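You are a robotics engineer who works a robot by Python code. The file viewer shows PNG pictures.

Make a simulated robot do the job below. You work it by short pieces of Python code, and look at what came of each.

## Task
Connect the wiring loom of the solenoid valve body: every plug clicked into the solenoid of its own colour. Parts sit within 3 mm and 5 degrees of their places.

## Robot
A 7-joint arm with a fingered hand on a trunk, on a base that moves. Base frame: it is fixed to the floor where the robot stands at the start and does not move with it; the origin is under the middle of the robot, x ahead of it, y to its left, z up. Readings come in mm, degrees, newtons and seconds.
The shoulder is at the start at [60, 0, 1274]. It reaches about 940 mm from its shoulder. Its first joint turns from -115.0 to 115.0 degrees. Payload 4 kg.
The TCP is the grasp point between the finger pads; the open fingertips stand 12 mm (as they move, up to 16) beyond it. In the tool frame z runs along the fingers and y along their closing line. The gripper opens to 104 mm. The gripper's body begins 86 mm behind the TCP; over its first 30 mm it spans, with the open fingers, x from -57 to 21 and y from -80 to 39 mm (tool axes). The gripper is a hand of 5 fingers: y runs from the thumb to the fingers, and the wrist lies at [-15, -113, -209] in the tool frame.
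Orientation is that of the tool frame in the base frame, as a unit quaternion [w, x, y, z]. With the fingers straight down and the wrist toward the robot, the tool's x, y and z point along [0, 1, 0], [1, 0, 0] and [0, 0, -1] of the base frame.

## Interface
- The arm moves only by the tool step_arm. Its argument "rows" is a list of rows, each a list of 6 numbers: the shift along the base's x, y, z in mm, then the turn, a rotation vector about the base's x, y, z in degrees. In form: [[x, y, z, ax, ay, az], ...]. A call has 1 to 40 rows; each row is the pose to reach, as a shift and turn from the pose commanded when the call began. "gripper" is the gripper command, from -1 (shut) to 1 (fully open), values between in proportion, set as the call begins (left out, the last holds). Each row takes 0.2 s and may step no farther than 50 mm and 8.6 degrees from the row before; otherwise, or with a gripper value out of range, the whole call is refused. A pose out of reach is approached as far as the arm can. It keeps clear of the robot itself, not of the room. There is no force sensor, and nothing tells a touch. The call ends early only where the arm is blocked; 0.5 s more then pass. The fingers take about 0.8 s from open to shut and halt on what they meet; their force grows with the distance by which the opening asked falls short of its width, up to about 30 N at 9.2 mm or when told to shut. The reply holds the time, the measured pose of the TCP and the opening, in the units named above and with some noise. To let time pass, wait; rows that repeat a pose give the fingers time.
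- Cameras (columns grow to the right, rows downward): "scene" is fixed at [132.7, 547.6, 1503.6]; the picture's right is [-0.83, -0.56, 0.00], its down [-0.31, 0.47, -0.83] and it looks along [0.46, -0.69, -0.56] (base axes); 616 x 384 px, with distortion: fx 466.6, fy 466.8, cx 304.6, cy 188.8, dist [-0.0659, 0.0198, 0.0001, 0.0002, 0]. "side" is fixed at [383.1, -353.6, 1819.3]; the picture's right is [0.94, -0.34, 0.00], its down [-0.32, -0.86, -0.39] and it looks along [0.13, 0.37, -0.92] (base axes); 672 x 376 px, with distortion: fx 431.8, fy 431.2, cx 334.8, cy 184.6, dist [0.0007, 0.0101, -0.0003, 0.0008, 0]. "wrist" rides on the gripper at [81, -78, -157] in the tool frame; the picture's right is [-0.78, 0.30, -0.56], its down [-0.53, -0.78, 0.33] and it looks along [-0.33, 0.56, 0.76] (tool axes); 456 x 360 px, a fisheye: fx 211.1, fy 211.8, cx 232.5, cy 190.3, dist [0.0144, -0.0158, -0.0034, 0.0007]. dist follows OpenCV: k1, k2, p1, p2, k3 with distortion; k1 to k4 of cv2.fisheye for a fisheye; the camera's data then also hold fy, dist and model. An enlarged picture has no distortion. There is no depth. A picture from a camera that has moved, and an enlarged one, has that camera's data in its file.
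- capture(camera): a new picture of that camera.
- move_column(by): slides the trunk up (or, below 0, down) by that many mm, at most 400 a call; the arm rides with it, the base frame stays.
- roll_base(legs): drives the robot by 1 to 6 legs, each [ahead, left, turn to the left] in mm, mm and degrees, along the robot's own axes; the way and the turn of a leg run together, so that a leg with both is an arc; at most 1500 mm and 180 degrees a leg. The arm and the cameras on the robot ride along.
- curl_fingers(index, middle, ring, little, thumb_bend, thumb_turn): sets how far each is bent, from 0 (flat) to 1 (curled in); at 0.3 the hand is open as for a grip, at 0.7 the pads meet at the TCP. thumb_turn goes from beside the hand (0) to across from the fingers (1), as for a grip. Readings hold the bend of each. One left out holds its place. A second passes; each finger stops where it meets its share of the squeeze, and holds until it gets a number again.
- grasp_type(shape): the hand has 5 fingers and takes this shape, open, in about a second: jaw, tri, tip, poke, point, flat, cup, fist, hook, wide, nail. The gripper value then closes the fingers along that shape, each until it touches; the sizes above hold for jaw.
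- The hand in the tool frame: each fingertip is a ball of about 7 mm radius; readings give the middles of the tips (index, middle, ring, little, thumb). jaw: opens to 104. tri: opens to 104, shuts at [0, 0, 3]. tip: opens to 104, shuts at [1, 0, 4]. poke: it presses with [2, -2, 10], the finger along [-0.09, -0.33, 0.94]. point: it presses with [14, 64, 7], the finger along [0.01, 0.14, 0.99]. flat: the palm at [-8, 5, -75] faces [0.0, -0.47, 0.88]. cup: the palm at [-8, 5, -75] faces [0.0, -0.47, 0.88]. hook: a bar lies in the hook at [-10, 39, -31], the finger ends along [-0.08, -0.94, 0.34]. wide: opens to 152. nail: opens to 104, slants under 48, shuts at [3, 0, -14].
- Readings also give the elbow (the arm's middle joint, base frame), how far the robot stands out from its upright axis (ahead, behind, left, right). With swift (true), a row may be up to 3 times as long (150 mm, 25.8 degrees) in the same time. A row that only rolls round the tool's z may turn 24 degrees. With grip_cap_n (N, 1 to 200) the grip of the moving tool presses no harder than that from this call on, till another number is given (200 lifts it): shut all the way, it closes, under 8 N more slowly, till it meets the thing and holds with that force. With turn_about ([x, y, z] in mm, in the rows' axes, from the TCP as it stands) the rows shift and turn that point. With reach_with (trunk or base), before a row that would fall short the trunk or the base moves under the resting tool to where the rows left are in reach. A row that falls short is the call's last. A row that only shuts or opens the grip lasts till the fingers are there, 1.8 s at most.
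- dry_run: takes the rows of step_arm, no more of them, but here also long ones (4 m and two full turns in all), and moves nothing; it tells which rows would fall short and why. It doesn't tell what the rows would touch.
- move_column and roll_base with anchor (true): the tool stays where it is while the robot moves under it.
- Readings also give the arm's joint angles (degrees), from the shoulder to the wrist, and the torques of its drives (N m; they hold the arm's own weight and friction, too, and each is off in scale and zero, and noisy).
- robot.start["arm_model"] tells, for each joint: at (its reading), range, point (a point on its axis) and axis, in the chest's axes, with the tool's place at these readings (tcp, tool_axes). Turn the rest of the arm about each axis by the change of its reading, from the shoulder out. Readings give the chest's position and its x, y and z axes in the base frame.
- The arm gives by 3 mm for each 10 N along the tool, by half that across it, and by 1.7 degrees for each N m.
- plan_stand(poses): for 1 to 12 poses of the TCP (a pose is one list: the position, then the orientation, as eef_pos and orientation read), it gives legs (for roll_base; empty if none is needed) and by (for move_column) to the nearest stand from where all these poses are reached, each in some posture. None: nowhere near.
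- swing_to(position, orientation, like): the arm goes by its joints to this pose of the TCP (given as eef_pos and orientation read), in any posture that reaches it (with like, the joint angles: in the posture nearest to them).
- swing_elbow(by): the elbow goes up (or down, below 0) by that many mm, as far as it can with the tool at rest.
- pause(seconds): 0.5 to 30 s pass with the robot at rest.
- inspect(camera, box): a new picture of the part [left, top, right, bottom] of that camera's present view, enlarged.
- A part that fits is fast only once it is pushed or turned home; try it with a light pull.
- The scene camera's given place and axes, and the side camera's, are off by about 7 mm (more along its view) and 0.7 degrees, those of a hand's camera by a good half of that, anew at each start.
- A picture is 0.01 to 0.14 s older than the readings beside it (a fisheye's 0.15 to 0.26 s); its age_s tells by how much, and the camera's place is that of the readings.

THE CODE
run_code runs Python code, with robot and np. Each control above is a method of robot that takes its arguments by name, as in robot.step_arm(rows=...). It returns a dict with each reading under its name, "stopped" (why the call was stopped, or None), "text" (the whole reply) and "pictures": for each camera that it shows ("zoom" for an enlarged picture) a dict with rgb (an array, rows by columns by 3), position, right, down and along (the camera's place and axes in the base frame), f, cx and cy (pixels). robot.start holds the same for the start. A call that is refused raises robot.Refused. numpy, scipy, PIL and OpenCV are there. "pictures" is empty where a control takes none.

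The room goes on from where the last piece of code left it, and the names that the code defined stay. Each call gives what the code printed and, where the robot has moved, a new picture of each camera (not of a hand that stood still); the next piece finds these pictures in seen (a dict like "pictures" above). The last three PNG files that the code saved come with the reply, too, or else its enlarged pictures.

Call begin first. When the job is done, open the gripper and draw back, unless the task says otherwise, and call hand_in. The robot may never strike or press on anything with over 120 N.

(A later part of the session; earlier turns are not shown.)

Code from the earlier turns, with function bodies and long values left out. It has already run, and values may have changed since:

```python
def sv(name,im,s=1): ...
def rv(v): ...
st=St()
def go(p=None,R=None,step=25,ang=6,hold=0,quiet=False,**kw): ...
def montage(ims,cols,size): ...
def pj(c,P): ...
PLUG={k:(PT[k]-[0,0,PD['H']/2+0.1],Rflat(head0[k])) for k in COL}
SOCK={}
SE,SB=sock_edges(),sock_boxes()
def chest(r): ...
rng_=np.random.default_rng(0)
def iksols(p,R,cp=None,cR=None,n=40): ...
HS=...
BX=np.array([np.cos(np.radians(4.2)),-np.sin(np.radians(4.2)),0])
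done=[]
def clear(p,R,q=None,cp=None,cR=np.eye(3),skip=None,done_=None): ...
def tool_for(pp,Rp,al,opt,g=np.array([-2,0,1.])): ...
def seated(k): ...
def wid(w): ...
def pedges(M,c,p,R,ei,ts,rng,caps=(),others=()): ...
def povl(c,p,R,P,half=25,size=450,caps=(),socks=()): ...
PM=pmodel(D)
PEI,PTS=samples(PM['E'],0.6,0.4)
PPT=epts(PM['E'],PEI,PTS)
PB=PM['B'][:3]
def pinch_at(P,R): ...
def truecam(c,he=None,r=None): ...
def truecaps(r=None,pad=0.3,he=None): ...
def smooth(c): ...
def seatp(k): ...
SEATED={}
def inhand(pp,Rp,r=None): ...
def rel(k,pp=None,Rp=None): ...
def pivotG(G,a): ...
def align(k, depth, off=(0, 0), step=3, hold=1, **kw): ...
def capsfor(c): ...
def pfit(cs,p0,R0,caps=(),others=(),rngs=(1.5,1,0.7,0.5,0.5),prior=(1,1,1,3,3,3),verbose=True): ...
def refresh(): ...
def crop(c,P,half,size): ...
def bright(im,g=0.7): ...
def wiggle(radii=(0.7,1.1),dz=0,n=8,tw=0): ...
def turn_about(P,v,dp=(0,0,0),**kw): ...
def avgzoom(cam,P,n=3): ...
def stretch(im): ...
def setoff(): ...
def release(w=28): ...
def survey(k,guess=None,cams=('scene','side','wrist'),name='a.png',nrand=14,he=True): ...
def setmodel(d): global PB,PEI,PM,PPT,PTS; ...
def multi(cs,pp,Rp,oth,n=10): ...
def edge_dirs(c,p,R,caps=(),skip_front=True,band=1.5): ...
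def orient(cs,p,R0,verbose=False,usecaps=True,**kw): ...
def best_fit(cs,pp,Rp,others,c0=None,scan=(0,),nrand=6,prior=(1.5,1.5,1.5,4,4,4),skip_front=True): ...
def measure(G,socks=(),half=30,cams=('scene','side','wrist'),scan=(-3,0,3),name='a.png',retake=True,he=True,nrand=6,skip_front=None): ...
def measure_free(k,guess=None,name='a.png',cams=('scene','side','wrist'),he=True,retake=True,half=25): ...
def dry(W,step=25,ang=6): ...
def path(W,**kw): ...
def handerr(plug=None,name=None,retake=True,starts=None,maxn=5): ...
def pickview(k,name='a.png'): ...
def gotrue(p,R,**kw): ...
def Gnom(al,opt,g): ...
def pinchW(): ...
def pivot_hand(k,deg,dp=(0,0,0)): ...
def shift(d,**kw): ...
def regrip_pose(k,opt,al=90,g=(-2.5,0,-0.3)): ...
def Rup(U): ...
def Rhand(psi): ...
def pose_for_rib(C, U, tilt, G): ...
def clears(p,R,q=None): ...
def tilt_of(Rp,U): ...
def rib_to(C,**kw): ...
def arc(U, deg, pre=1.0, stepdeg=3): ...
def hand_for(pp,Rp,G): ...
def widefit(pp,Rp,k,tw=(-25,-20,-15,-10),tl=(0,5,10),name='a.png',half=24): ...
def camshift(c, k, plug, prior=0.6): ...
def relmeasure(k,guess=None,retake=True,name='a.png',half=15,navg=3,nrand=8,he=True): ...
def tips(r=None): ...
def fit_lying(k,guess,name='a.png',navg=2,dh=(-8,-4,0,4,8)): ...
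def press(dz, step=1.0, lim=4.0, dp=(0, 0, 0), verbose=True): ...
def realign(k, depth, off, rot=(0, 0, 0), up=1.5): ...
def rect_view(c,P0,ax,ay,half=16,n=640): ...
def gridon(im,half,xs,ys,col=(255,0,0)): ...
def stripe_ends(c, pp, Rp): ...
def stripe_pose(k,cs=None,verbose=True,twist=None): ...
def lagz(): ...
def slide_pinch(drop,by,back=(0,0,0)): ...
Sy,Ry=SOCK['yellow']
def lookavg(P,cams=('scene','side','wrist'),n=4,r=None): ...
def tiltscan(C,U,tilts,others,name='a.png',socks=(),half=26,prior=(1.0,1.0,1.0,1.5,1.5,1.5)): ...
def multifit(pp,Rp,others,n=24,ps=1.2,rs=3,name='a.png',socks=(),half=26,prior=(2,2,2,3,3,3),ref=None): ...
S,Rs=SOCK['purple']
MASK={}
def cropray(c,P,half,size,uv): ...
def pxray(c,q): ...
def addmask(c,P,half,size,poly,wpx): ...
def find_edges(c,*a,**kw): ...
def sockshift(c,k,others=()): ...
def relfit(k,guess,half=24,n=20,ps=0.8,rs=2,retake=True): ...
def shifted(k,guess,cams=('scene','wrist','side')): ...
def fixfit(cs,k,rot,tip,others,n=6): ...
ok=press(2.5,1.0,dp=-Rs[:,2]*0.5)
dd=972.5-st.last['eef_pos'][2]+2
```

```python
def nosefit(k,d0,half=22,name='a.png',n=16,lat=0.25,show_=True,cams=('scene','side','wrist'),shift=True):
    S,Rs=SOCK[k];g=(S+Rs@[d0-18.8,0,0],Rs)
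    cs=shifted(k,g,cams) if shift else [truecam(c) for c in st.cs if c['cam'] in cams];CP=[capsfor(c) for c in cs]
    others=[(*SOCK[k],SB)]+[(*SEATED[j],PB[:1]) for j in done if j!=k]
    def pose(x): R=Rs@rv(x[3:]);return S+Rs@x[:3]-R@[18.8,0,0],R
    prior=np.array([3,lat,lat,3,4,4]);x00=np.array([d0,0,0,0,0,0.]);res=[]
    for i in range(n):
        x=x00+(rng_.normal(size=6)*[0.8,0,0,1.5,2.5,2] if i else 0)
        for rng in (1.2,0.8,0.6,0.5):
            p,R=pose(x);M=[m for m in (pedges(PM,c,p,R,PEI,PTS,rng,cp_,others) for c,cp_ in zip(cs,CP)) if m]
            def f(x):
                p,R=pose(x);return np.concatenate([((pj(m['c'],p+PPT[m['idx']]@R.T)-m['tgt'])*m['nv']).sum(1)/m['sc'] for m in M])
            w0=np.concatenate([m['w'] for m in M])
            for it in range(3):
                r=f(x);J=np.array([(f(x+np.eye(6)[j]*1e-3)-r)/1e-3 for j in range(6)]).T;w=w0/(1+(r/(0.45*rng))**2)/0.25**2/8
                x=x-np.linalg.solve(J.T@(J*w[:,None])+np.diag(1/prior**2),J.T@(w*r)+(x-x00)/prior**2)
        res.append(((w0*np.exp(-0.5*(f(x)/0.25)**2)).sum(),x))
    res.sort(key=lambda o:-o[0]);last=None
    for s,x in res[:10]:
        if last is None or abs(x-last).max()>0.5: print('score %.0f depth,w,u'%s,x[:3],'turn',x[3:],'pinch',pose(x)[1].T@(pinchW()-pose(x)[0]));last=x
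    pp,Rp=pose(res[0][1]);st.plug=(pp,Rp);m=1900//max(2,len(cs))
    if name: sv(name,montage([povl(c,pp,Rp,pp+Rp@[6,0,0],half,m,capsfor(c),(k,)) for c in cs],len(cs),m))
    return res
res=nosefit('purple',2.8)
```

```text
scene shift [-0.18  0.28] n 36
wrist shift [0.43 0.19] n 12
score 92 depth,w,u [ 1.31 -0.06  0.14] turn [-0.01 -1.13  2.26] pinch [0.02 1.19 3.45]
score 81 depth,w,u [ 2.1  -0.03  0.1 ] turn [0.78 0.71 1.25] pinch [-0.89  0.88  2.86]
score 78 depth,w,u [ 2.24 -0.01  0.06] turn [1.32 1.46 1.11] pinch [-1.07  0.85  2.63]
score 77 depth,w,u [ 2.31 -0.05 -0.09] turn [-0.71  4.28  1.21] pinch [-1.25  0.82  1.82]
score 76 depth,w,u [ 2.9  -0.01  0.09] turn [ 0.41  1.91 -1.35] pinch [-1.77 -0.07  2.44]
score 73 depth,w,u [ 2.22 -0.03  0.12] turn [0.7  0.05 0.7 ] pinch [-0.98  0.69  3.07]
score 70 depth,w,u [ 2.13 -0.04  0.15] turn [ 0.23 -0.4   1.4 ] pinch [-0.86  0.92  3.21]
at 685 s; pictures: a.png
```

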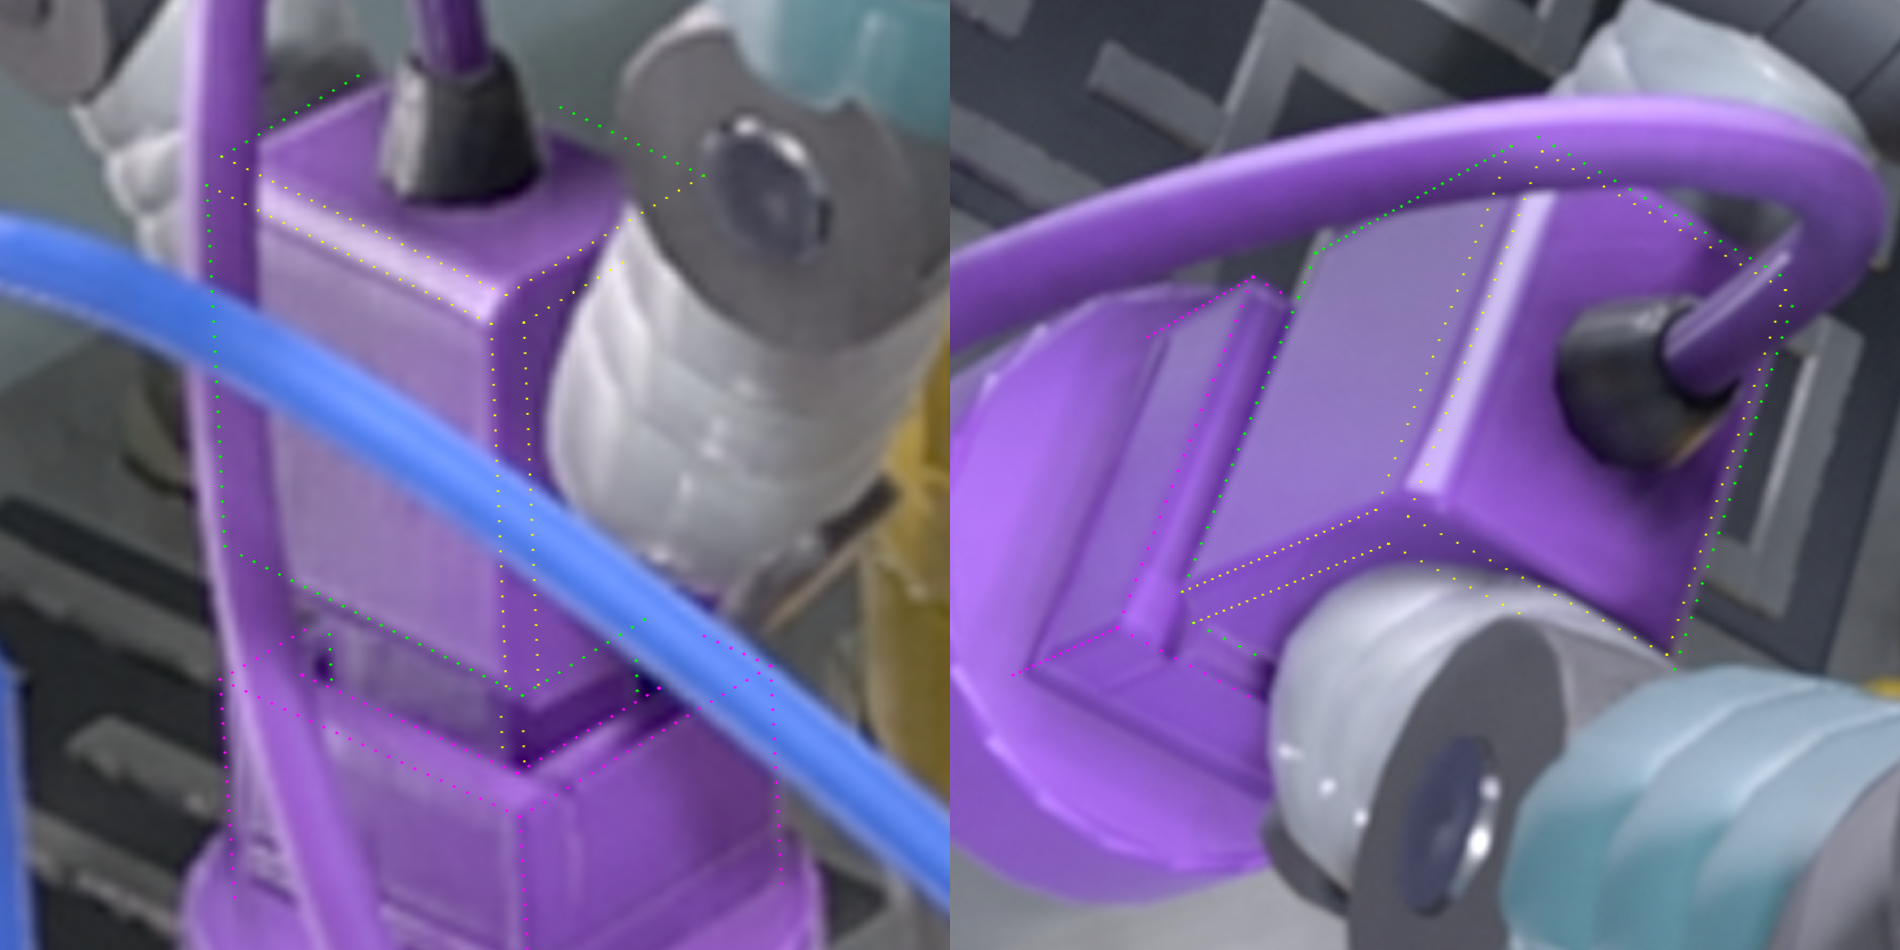

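```python
go(gripper=-1,grip_cap_n=17,hold=3,quiet=True);tips()
go(st.p-Rs[:,2]*0.4+BX*0.4,step=0.7,hold=1,quiet=True)
for i in range(2):
    r=wiggle((0.8,),dz=-0.7,tw=0.9);tips()
    F=np.array(r['fingertips'])
    if abs(F[0,0]-F[4,0])>6 or lagz()>7.8: print('pause');break
dd=971.5-st.last['eef_pos'][2]+2.5
refresh();st.cs=lookavg(S+[0,0,12]);handerr((S+Rs@[dd-18.8,0,0],Rs))
res=nosefit('purple',min(dd,7));tips()
```

```text
685.4 [732.4, -139.3, 971.3] idx [0.9, 13.7, 2.8] th [1.1, -14.3, 3.3] w 16.3 bend [0.65, 1.0, 1.0, 1.0, 0.64, 1.0]
t 688.2 pos [733.6, -138.9, 969.6] dp [0.71 0.6  5.56] dR [ 0.05 -0.11  0.12] w 16.6 q [12.3, 20.2, 1.6, 86.7, 9.7, 36.8, -11.2] stop None
688.2 [733.6, -138.9, 969.6] idx [0.9, 13.7, 2.8] th [1.1, -14.3, 3.3] w 16.6 bend [0.65, 1.0, 1.0, 1.0, 0.64, 1.0]
t 690.7 pos [731.3, -138.2, 967.8] dp [-1.59  1.3   4.46] dR [ 0.22 -0.11  0.04] w 16.8 q [12.4, 20.3, 1.7, 86.7, 9.9, 36.7, -11.3] stop None
690.7 [731.3, -138.2, 967.8] idx [0.9, 13.7, 2.8] th [1.0, -14.5, 3.5] w 16.8 bend [0.65, 1.0, 1.0, 1.0, 0.64, 1.0]
settled by [ 2.8  -2.03  0.6 ]
side hidden by arm
hand err [-1.11  0.64 -0.   -0.03  0.02 -0.06] sd [0.28 0.11 0.42] score 134 of [('blueP', 46), ('whiteP', 39), ('redP', 87), ('greenP', 55)] true-cmd [ 0.1  -0.1   5.06]
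scene shift [-0.02  0.02] n 27
wrist shift [0.23 0.2 ] n 14
score 81 depth,w,u [5.43 0.02 0.06] turn [ 0.43 -0.34  0.42] pinch [-1.33 -0.13  1.75]
score 76 depth,w,u [7.03 0.01 0.01] turn [ 1.54  1.56 -0.65] pinch [-2.98 -0.48  1.1 ]
690.7 [734.1033318785791, -140.23382422017463, 968.4039322242049] idx [0.9, 13.7, 2.8] th [1.0, -14.5, 3.5] w 16.8 bend [0.65, 1.0, 1.0, 1.0, 0.64, 1.0]
at 691 s; pictures: scene, wrist, side, a.png
```

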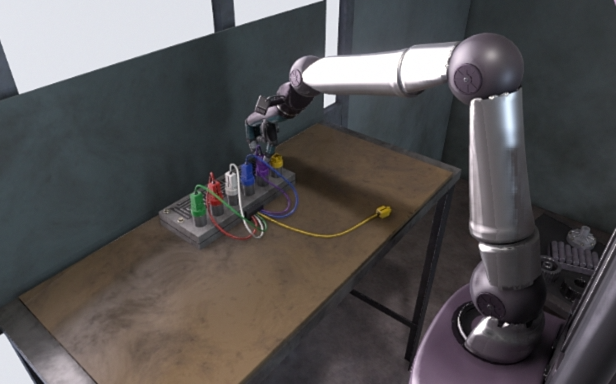

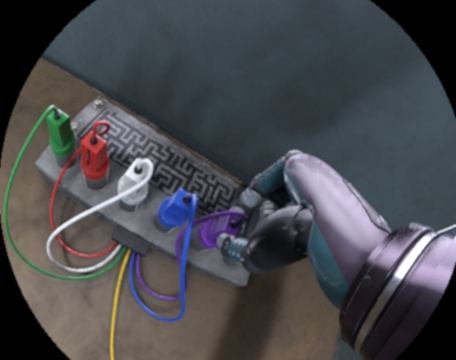

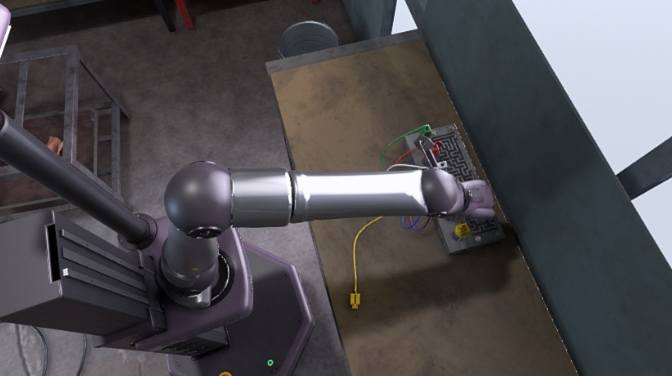

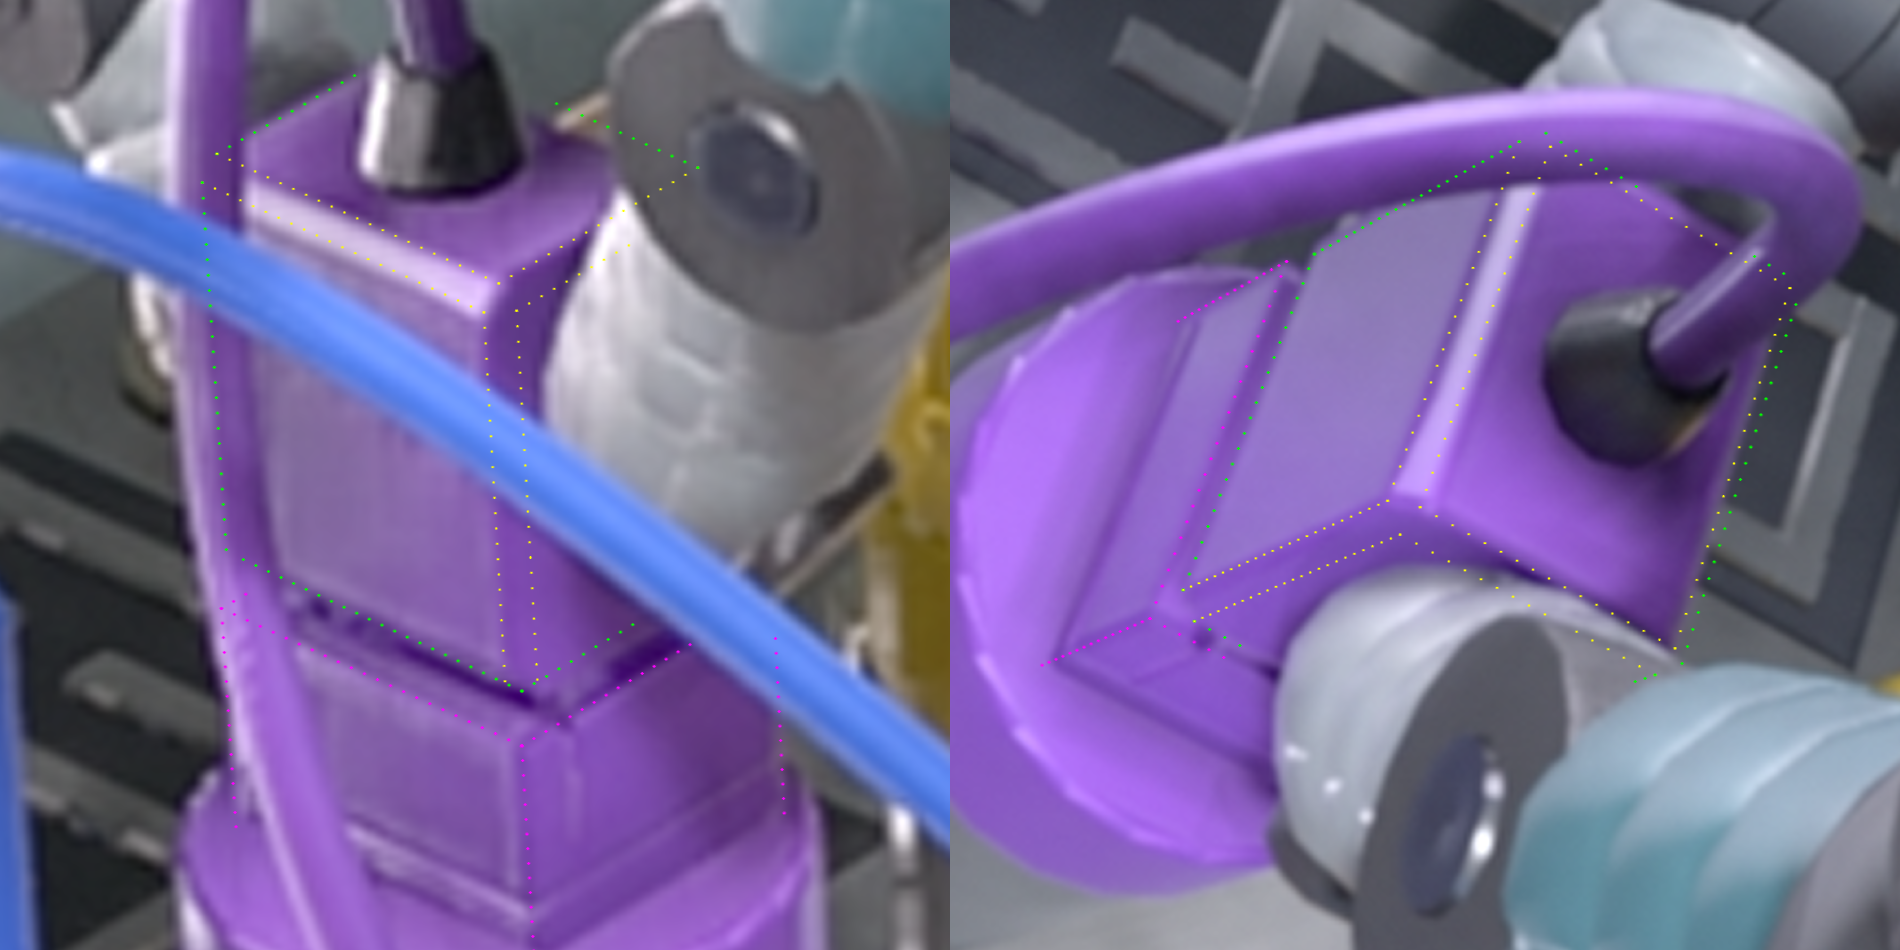

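```python
go(gripper=-1,grip_cap_n=19,hold=2,quiet=True)
for i in range(4):
    r=wiggle((0.6,),dz=-1.4);tips()
    F=np.array(r['fingertips'])
    if abs(F[0,0]-F[4,0])>6 or lagz()>7.6: print('pause');break
refresh();st.cs=lookavg(S+[0,0,12]);handerr((S+Rs@[7.5-18.8,0,0],Rs))
res=nosefit('purple',7.4);tips()
```

```text
t 693.7 pos [732.3, -137.9, 967.5] dp [-0.59  1.6   5.56] dR [ 0.29 -0.2  -0.04] w 16.0 q [12.6, 20.3, 1.8, 86.9, 10.1, 36.4, -11.6] stop None
693.7 [732.3, -137.9, 967.5] idx [1.5, 12.7, 3.2] th [-0.2, -14.9, 1.9] w 16.0 bend [0.65, 1.0, 1.0, 1.0, 0.64, 1.0]
t 696.0 pos [732.8, -137.9, 966.5] dp [-0.09  1.6   5.96] dR [ 0.21 -0.28  0.12] w 15.9 q [12.6, 20.3, 1.8, 87.1, 10.1, 36.1, -11.5] stop None
696.0 [732.8, -137.9, 966.5] idx [1.5, 12.7, 3.2] th [0.0, -13.7, 2.6] w 15.9 bend [0.65, 1.0, 1.0, 1.0, 0.64, 1.0]
t 698.3 pos [732.8, -138.2, 966.3] dp [-0.09  1.3   7.16] dR [ 0.21 -0.43 -0.13] w 16.0 q [12.6, 20.3, 1.8, 87.1, 10.1, 36.0, -11.5] stop None
698.3 [732.8, -138.2, 966.3] idx [1.5, 12.7, 3.2] th [0.9, -14.2, 2.9] w 16.0 bend [0.65, 1.0, 1.0, 1.0, 0.64, 1.0]
t 700.6 pos [732.7, -138.3, 966.0] dp [-0.19  1.2   8.26] dR [ 0.2  -0.6  -0.14] w 16.1 q [12.6, 20.3, 1.8, 87.2, 10.2, 35.8, -11.6] stop None
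700.6 [732.7, -138.3, 966.0] idx [1.5, 12.7, 3.2] th [0.9, -14.0, 2.2] w 16.1 bend [0.65, 1.0, 1.0, 1.0, 0.64, 1.0]
pause
settled by [-0.54 -0.14  1.04]
side hidden by arm
hand err [ 0.17 -2.12 -6.49 -0.1   0.01 -0.08] sd [0.34 0.13 0.45] score 73 of [('blueP', 27), ('whiteP', 27), ('redP', 47), ('greenP', 24)] true-cmd [-0.55 -1.06  2.82]
scene shift [-0.28 -0.04] n 11
wrist shift [0. 0.] n 1
score 63 depth,w,u [ 7.32 -0.04 -0.01] turn [-0.68 -4.17  3.23] pinch [ 4.33 -0.26  3.54]
score 61 depth,w,u [ 7.25  0.01 -0.04] turn [ 0.49 -4.01  0.53] pinch [ 4.42 -0.93  3.54]
score 50 depth,w,u [ 6.17 -0.02  0.01] turn [1.44 0.69 4.24] pinch [ 5.23 -0.01  2.31]
score 47 depth,w,u [ 7.83  0.02 -0.15] turn [ 1.2  -1.07 -2.17] pinch [ 3.75 -1.62  2.93]
score 47 depth,w,u [ 5.67 -0.07  0.  ] turn [-0.37 -2.47  4.84] pinch [5.88 0.06 3.03]
score 46 depth,w,u [ 7.07 -0.01  0.01] turn [-0.56  2.5  -1.48] pinch [ 4.34 -1.47  1.82]
score 44 depth,w,u [ 7.67  0.02 -0.15] turn [ 0.35 -1.34 -0.87] pinch [ 3.89 -1.32  2.99]
score 43 depth,w,u [ 5.66 -0.03  0.  ] turn [-1.02 -2.83  2.39] pinch [ 5.91 -0.56  3.1 ]
score 43 depth,w,u [ 7.57  0.03 -0.16] turn [-0.33 -1.66  0.2 ] pinch [ 3.98 -1.07  3.05]
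700.6 [732.1632274693009, -138.43635024169538, 967.0448376745023] idx [1.5, 12.7, 3.2] th [0.9, -14.0, 2.2] w 16.1 bend [0.65, 1.0, 1.0, 1.0, 0.64, 1.0]
at 701 s; pictures: scene, wrist, side, a.png
```

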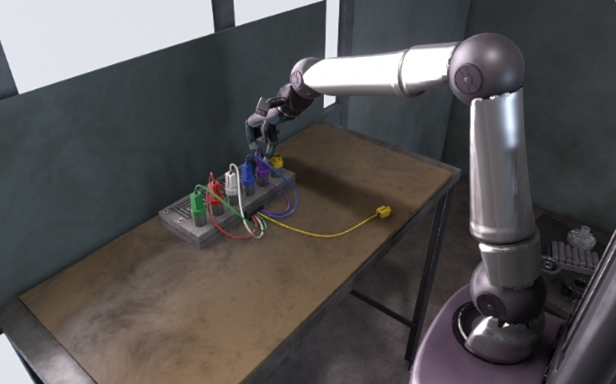

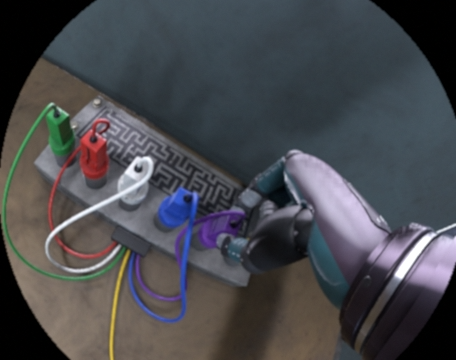

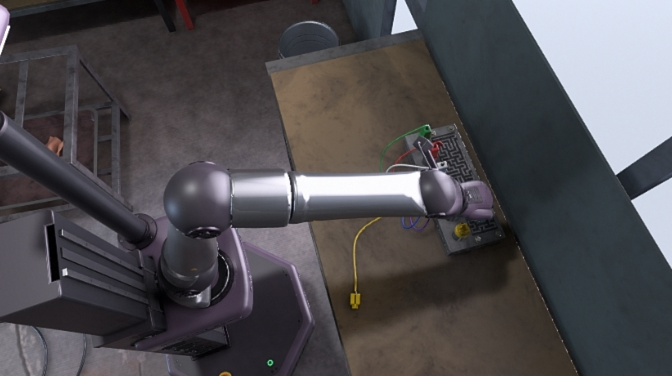

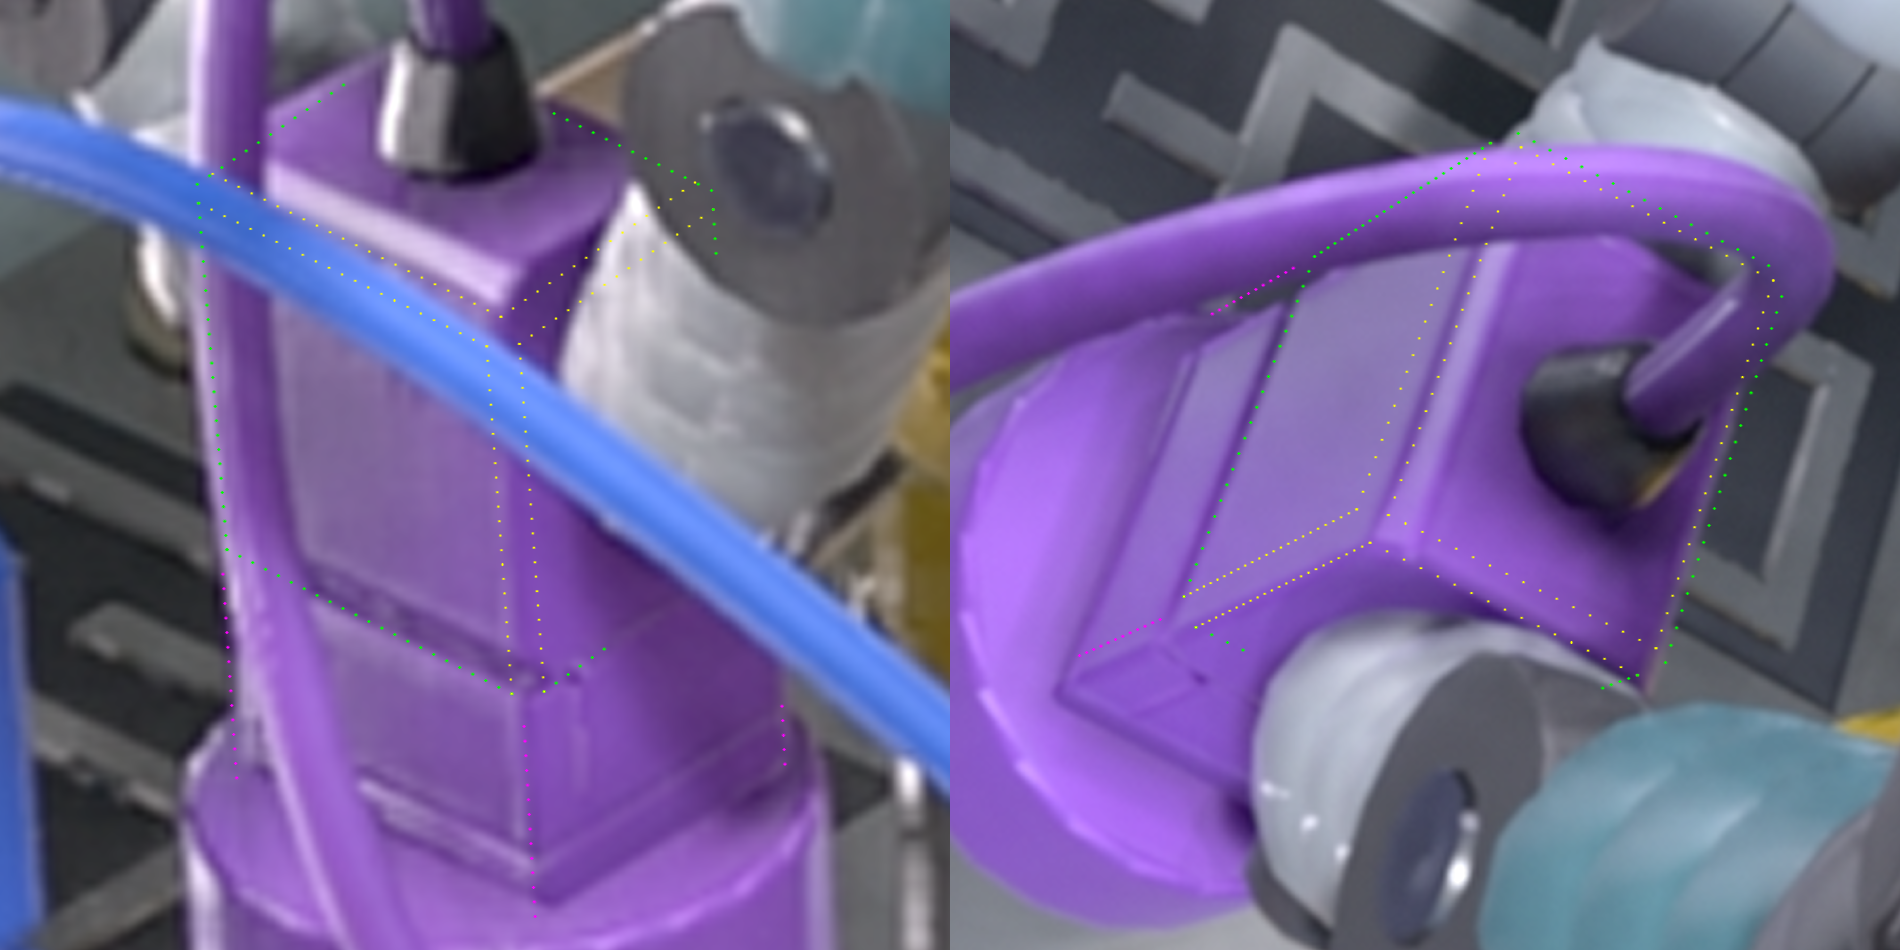

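```python
go(st.p+[0,0,7.3],step=1.5,hold=2);tips()
release(27)
st.he=np.zeros(6);st.off=np.array([0.2,-0.6,0.3])
refresh();st.cs=lookavg(S+[0,0,12]);handerr((S+Rs@[7.5-18.8,0,0],Rs))
res=nosefit('purple',7.4);tips()
```

```text
t 702.1 pos [732.7, -138.1, 967.0] dp [-0.19  1.4   1.96] dR [ 0.22  0.05 -0.04] w 15.7 q [12.5, 20.2, 1.7, 86.9, 10.0, 36.6, -11.3] stop None
702.1 [732.7, -138.1, 967.0] idx [1.5, 12.7, 3.2] th [0.4, -14.0, 2.6] w 15.7 bend [0.65, 1.0, 1.0, 1.0, 0.64, 1.0]
soft [-0.5, 14.7, 3.4] [0.3, -16.0, 3.1] 17.4
open [-0.5, 19.9, 4.1] [-0.2, -21.5, 3.0] 26.5
settled by [0.35 1.44 1.51]
side hidden by arm
hand err [ 0.68 -1.75 -0.88 -0.04  0.02 -0.1 ] sd [0.28 0.11 0.42] score 141 of [('blueP', 46), ('whiteP', 35), ('redP', 81), ('greenP', 58)] true-cmd [ 0.14 -0.12 -0.31]
scene shift [-0.28 -0.01] n 12
wrist shift [0. 0.] n 2
score 74 depth,w,u [ 5.43 -0.07 -0.04] turn [-1.13 -3.12  1.55] pinch [ 2.98 -0.21  3.88]
score 68 depth,w,u [ 8.04 -0.03  0.02] turn [-0.76  1.02  0.41] pinch [ 0.14 -0.52  2.62]
score 65 depth,w,u [ 7.79 -0.04  0.05] turn [-0.89  0.19  0.93] pinch [ 0.43 -0.35  2.86]
score 64 depth,w,u [ 7.7  -0.    0.05] turn [-0.06 -0.48  0.67] pinch [ 0.55 -0.43  3.08]
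score 63 depth,w,u [ 7.4  -0.01  0.03] turn [ 0.84 -1.19  0.92] pinch [ 0.89 -0.3   3.33]
score 63 depth,w,u [ 7.82 -0.01  0.03] turn [-0.78  0.36  0.56] pinch [ 0.39 -0.49  2.82]
score 63 depth,w,u [ 7.77 -0.    0.06] turn [ 1.29 -0.71 -1.84] pinch [ 0.53 -1.16  3.16]
score 63 depth,w,u [ 7.62 -0.01  0.08] turn [-0.5  -0.65  0.85] pinch [ 0.64 -0.39  3.1 ]
708.2 [732.349750689385, -137.86084534379705, 965.6109276957553] idx [-0.5, 19.9, 4.1] th [-0.2, -21.5, 3.0] w 26.5 bend [0.59, 0.93, 0.95, 0.96, 0.59, 1.0]
at 708 s; pictures: scene, wrist, side, a.png
```

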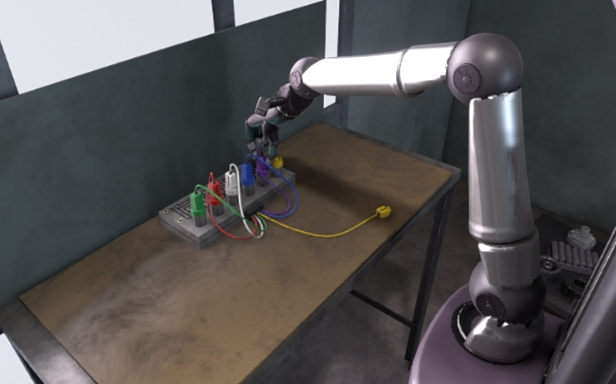

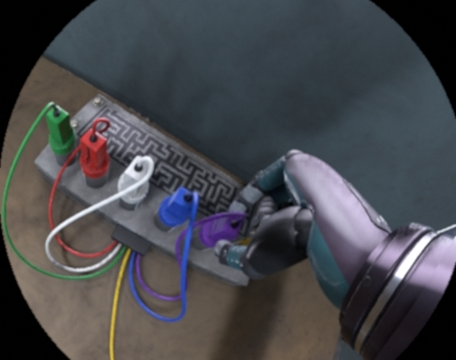

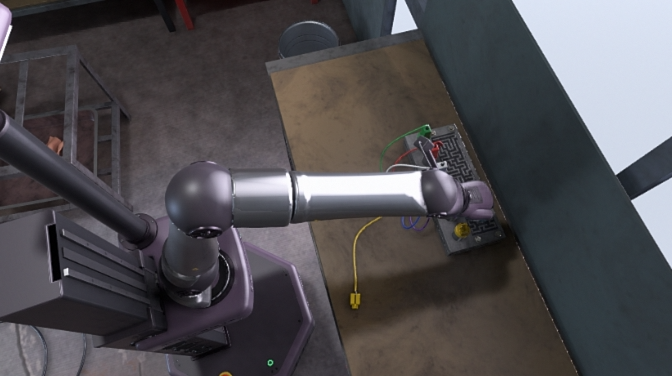

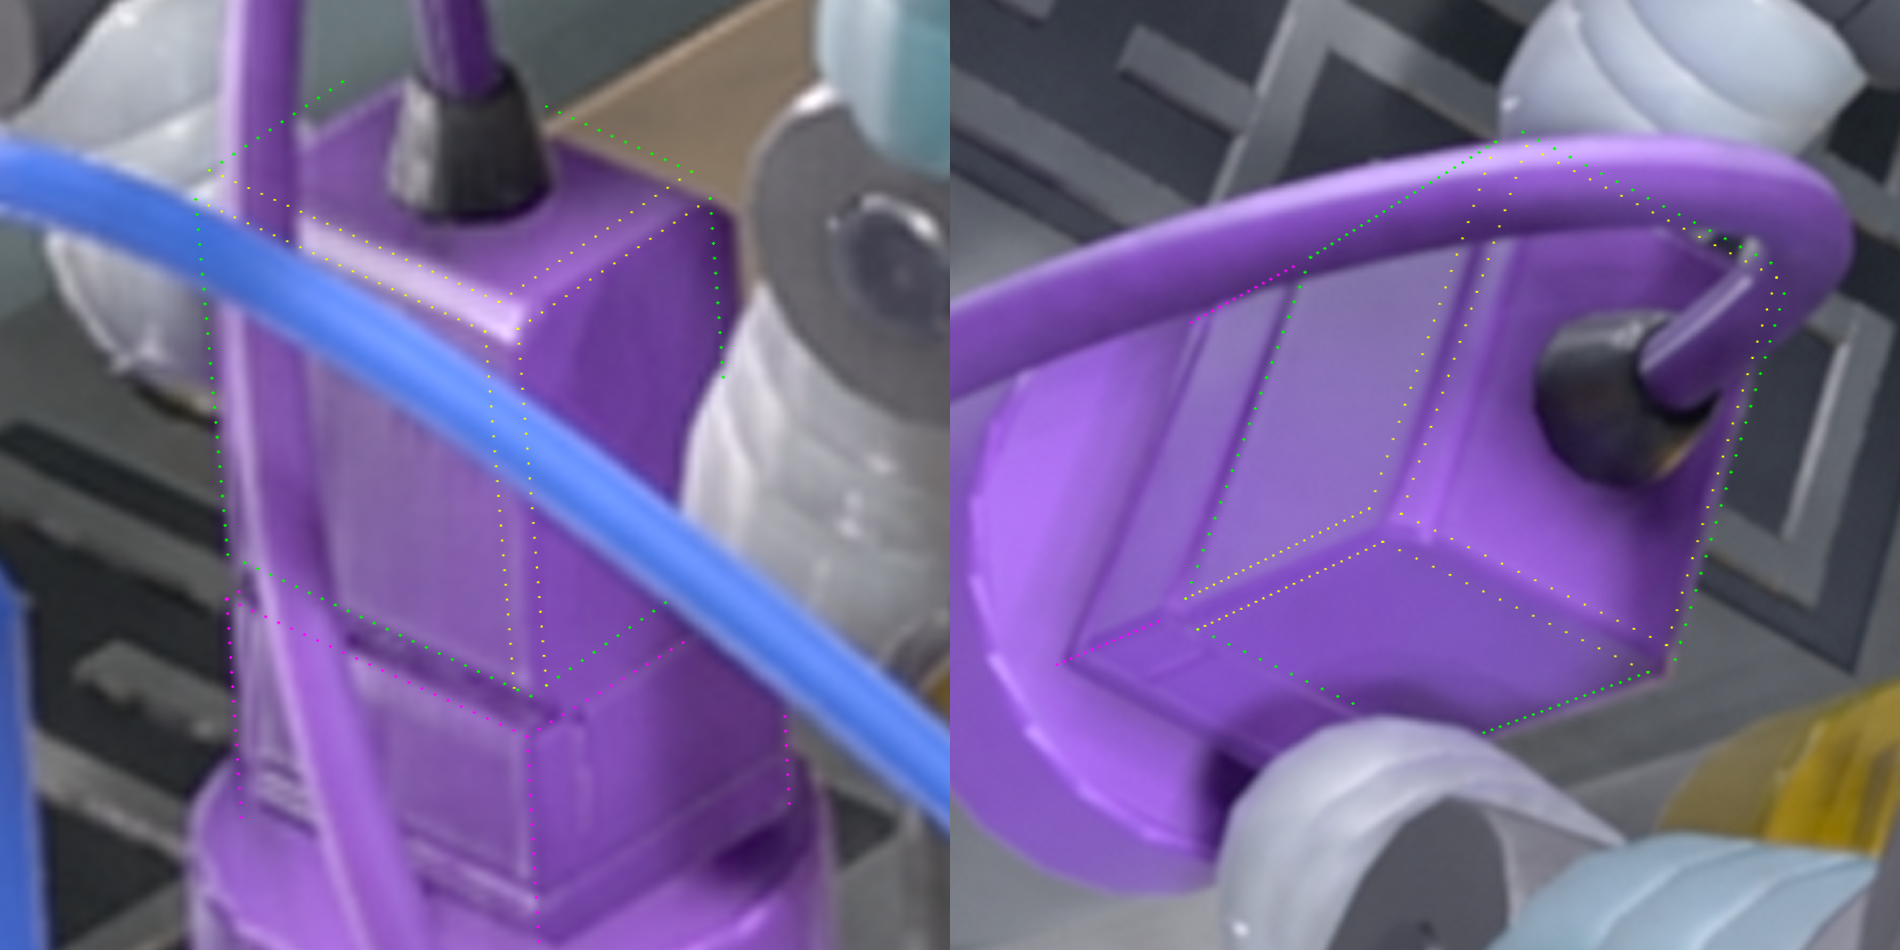

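```python
SEATED['purple']=(S+Rs@[7.6-18.8,0,0],Rs.copy());done.append('purple')
go(gripper=wid(33),hold=2,quiet=True)
go(st.p+[0,0,30],step=6,quiet=True)
go(st.p+[-10,0,55],step=15,quiet=True)
go(np.array([680,-20,1070.]),step=25)
MASK.clear()
refresh();st.cs=lookavg(S+[0,0,12],cams=('scene','side'))
res=nosefit('purple',7.4,cams=('scene','side'),name='b.png')
PLUG['yellow']=fit_lying('yellow',PLUG['yellow'])
```

```text
t 714.0 pos [678.7, -18.3, 1069.9] dp [-1.3  1.7 -0.1] dR [ 0.14  0.13 -0.03] w 31.1 q [-1.6, 7.5, 3.3, 85.6, -4.6, 50.0, 12.3] stop None
settled by [0.64 0.58 0.86]
scene shift [-0.12 -0.02] n 27
side shift [0.29 0.19] n 40
score 157 depth,w,u [ 7.6  -0.03 -0.18] turn [-1.71  0.77  0.69] pinch [-104.25  -57.05 -116.84]
score 148 depth,w,u [ 6.5  -0.06 -0.15] turn [-1.47  1.31  1.14] pinch [-102.52  -56.53 -117.75]
score 147 depth,w,u [ 7.47 -0.01 -0.15] turn [-1.3   0.58  0.53] pinch [-104.35  -58.24 -116.04]
score 145 depth,w,u [ 7.59 -0.11 -0.11] turn [-0.6   0.75  0.72] pinch [-104.33  -59.13 -115.73]
score 143 depth,w,u [ 7.31 -0.01 -0.07] turn [-1.44 -0.11  1.03] pinch [-106.1   -56.88 -114.75]
score 347.4806872639097 [210, 267] [ 470.14 -233.01  869.75] heading -112.41122057452007 [[-0.38 -0.92  0.  ]
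 [ 0.92 -0.38  0.  ]
 [-0.    0.    1.  ]]
at 714 s; pictures: scene, wrist, side, b.png, a.png
```

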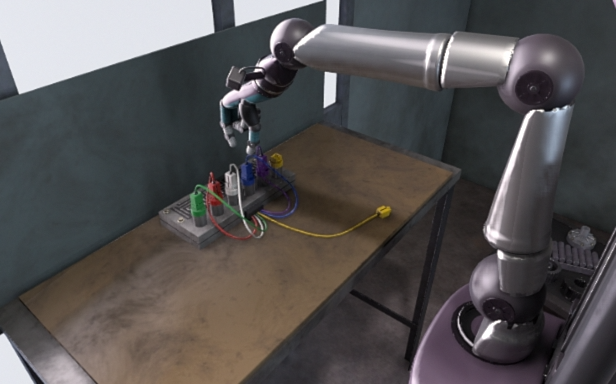

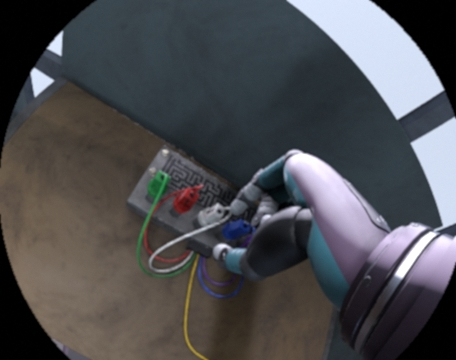

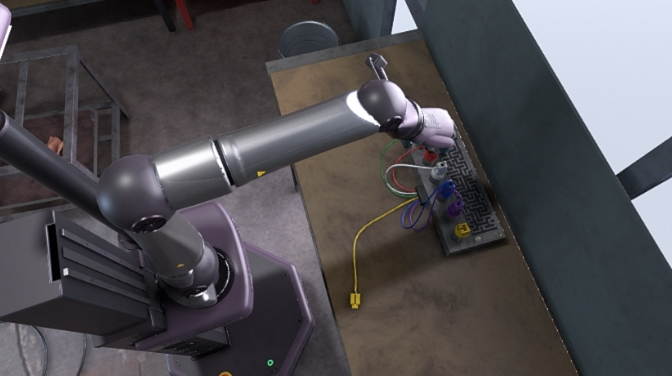

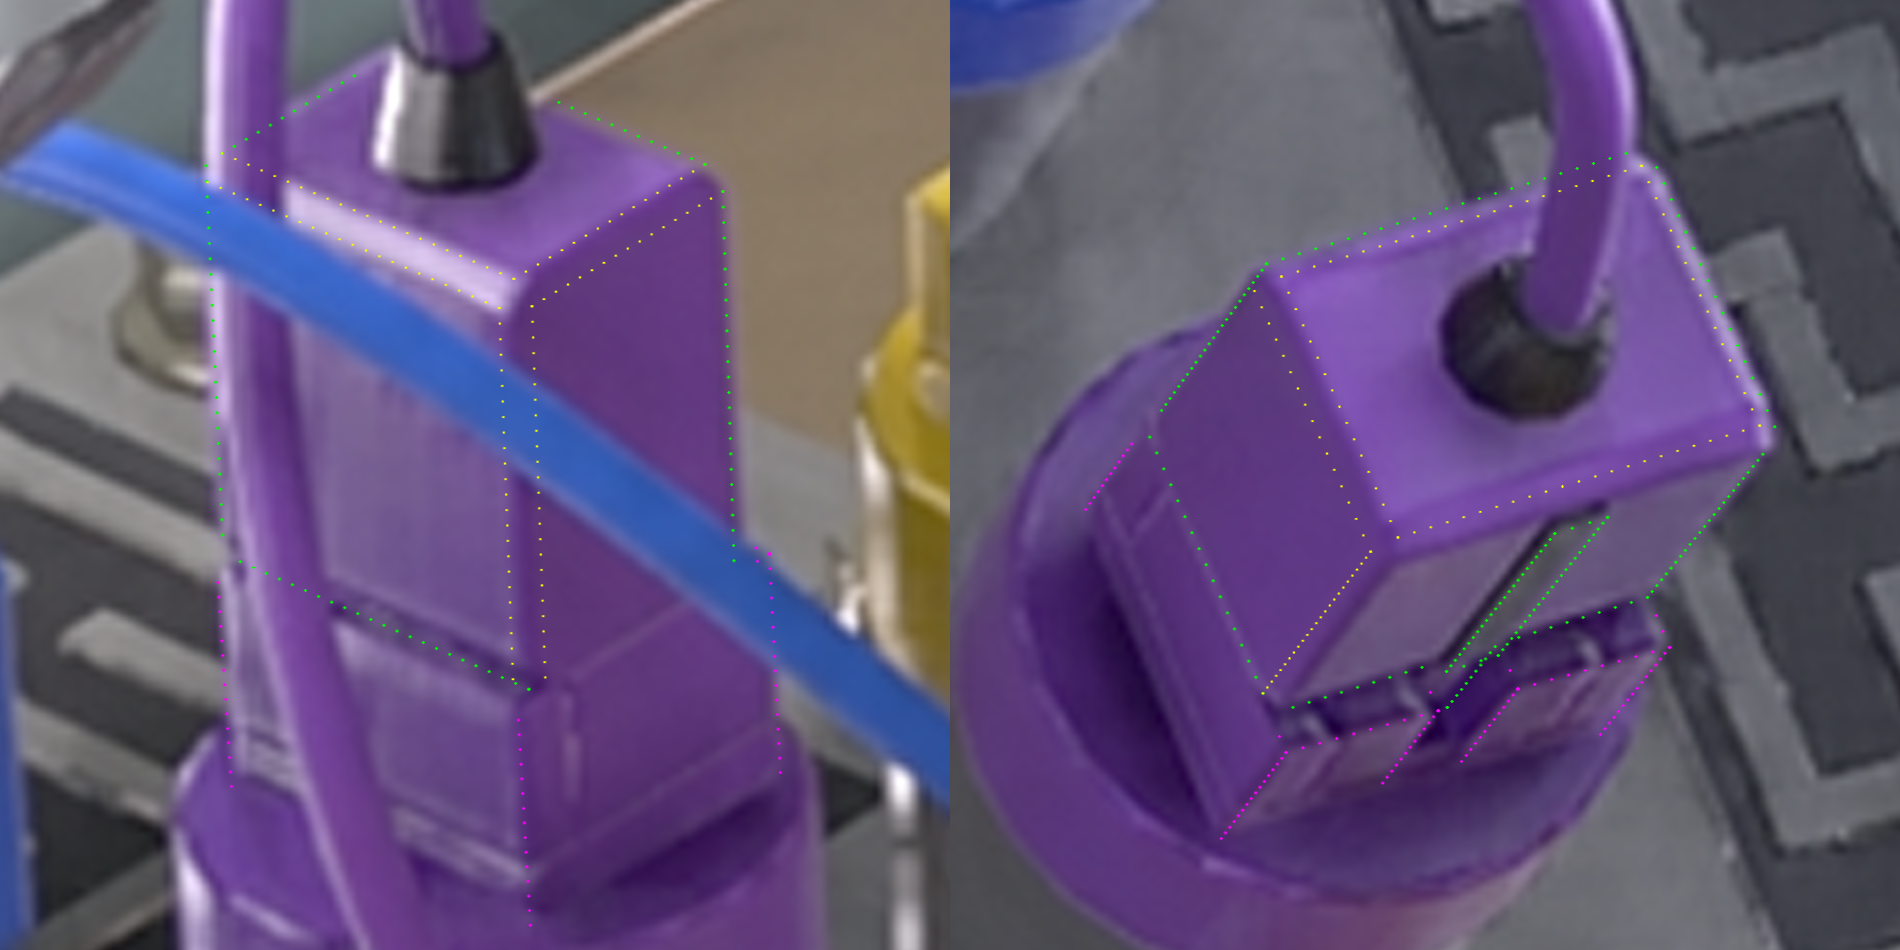

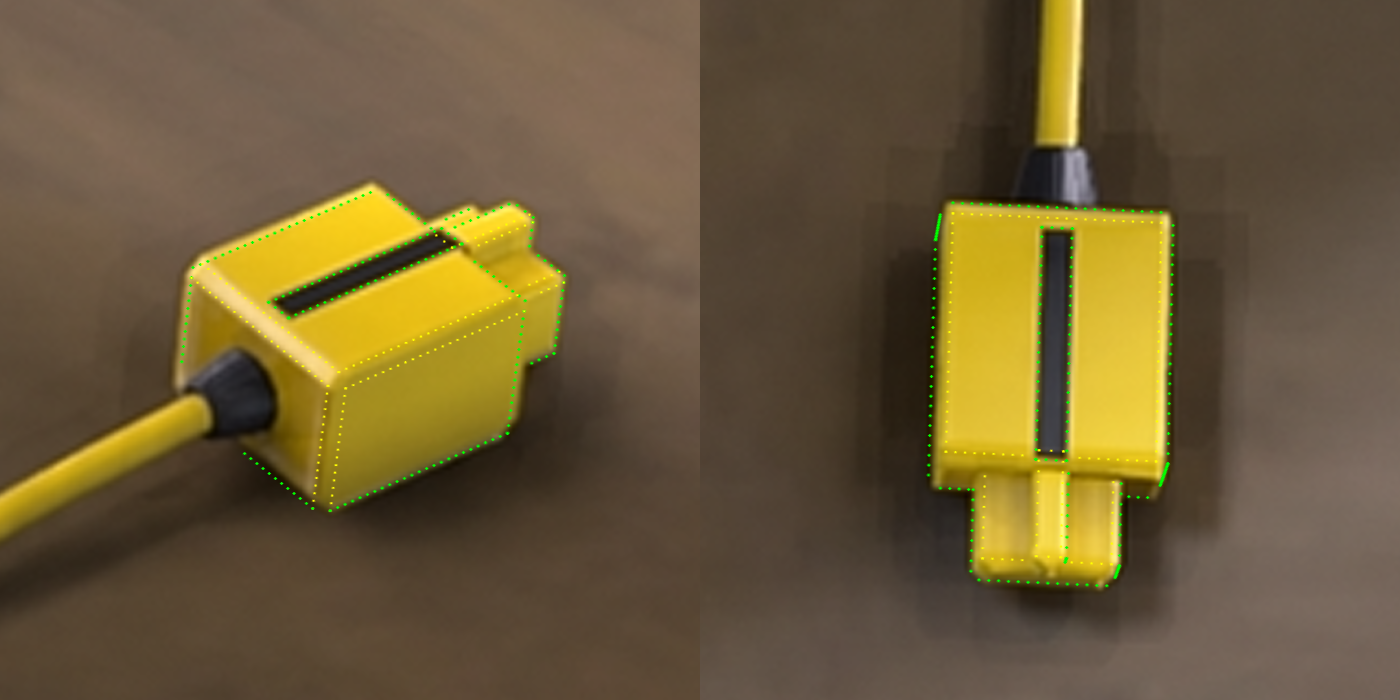

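```python
SEATED['purple']=(S+Rs@[7.6-18.8,0,0],Rs@rv([-1.4,0.5,0.6]))
print(HS.round(0))
cp,cR=chest(st.last)
for opt,al in (('A',52),('B',38)):
    pk_=tool_for(*PLUG['yellow'],al,opt,g=np.array([-4.2,0,1.]))
    ins=hand_for(*seated('yellow'),Gnom(86,opt,(-2.5,0,2.0)))
    pv_=pose_for_rib(Sy+BX*7.52+[0,0,-3.2],-BX,90-al,Gnom(al,opt,(-4,0,0.7)))
    for dz in (0,150,320):
        for nm,P_ in (('pick',pk_),('pivot',pv_),('ins',ins)):
            sols=iksols(*P_,cp+[0,0,dz],cR,n=14)
            if not sols: print(opt,dz,nm,'none');continue
            good=[s for s in sols if s[2][2]>cp[2]+dz+100] or sols
            s=max(good,key=lambda s:min(s[0],abs(s[1][5])));print(opt,dz,nm,'margin %.0f'%s[0],s[1].round(),clear(*P_,s[1],cp+[0,0,dz],cR,skip='yellow'))
```

```text
[[   1.  -33.  -15.   10.]
 [   1.  -37.  -32.   10.]
 [   2.  -40.  -50.   12.]
 [   6.  -39.  -66.   15.]
 [   8.  -38.  -82.   17.]
 [   3.   27.  -12.    8.]
 [   5.   32.  -24.    8.]
 [   7.   37.  -35.    9.]
 [  10.   35.  -55.    9.]
 [  12.   33.  -75.   10.]
 [  -8.   32.  -33.   11.]
 [  -9.   18.  -31.    8.]
 [  -9.    5.  -31.   10.]
 [ -28.   28.  -37.   11.]
 [ -24.    0.  -39.   10.]
 [ -46.   18.  -45.   10.]
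 [ -37.   -3.  -47.    9.]
 [ -46.   20.  -62.    8.]
 [   5.   10.  -90.   20.]
 [ -35.   10.  -88.   20.]
 [   0.  -25. -105.   22.]
 [ -32.  -25. -105.   22.]
 [ -15.  -50. -125.   30.]
 [ -15.  -71. -153.   34.]
 [ -15.  -92. -181.   34.]
 [ -15. -113. -209.   42.]
 [  85.  -81. -167.   21.]
 [  78.  -87. -180.    6.]
 [  55.  -78. -160.    8.]
 [  30.  -75. -156.    8.]]
A 0 pick margin 17 [-78.  48. -89. 135. -25.  18.  29.] (8.0, 'table', 5)
A 0 pivot margin 31 [-28.  60. -78.  54.  25.  84.  68.] (3.1, 'board', 26)
A 0 ins margin 40 [-22.  38. -40.  67. -14.  75.  89.] (-0.4, 'purple', 0)
A 150 pick margin 18 [ -20.   42.  -15.  134. -100.   50.  112.] (8.0, 'table', 5)
A 150 pivot margin 50 [-22.  57. -45.  66.  -0.  65.  89.] (3.1, 'board', 26)
A 150 ins margin 58 [-30.  55. -53.  78.   4.  57.  88.] (-0.4, 'purple', 0)
A 320 pick margin 35 [ -4.  76.   2. 117.  68. -66. -52.] (8.0, 'table', 5)
A 320 pivot margin 59 [ -8.  68. -16.  65. -27.  55. 113.] (3.1, 'board', 26)
A 320 ins margin 48 [ -8.  62. -13.  77. -36.  48. 124.] (-0.4, 'purple', 0)
B 0 pick margin 12 [ -13.   36.  -30.   95.  -10.   96. -160.] (8.8, 'table', 15)
B 0 pivot margin 14 [ 33.  62.  51.  29.  -6. 101. -90.] (11.6, 'purple', 6)
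B 0 ins margin 24 [ 45.  56.  62.  48. -10.  91. -89.] (2.1, 'purple', 5)
B 150 pick margin 19 [ 38.  60.  40.  95. 136. -96.  60.] (8.8, 'table', 15)
B 150 pivot margin 33 [  33.   64.   32.   46.    8.   82. -103.] (11.6, 'purple', 6)
B 150 ins margin 41 [  40.   56.   35.   61.    9.   74. -107.] (2.1, 'purple', 5)
B 320 pick margin 36 [  10.   76.    2.   83.  -23.   71. -136.] (8.8, 'table', 15)
B 320 pivot margin 42 [  34.   81.   36.   44.   -1.   71. -109.] (11.6, 'purple', 6)
B 320 ins margin 54 [  39.   73.   34.   61.    4.   61. -114.] (2.1, 'purple', 5)
at 714 s; pictures: none, as the robot has not moved
```

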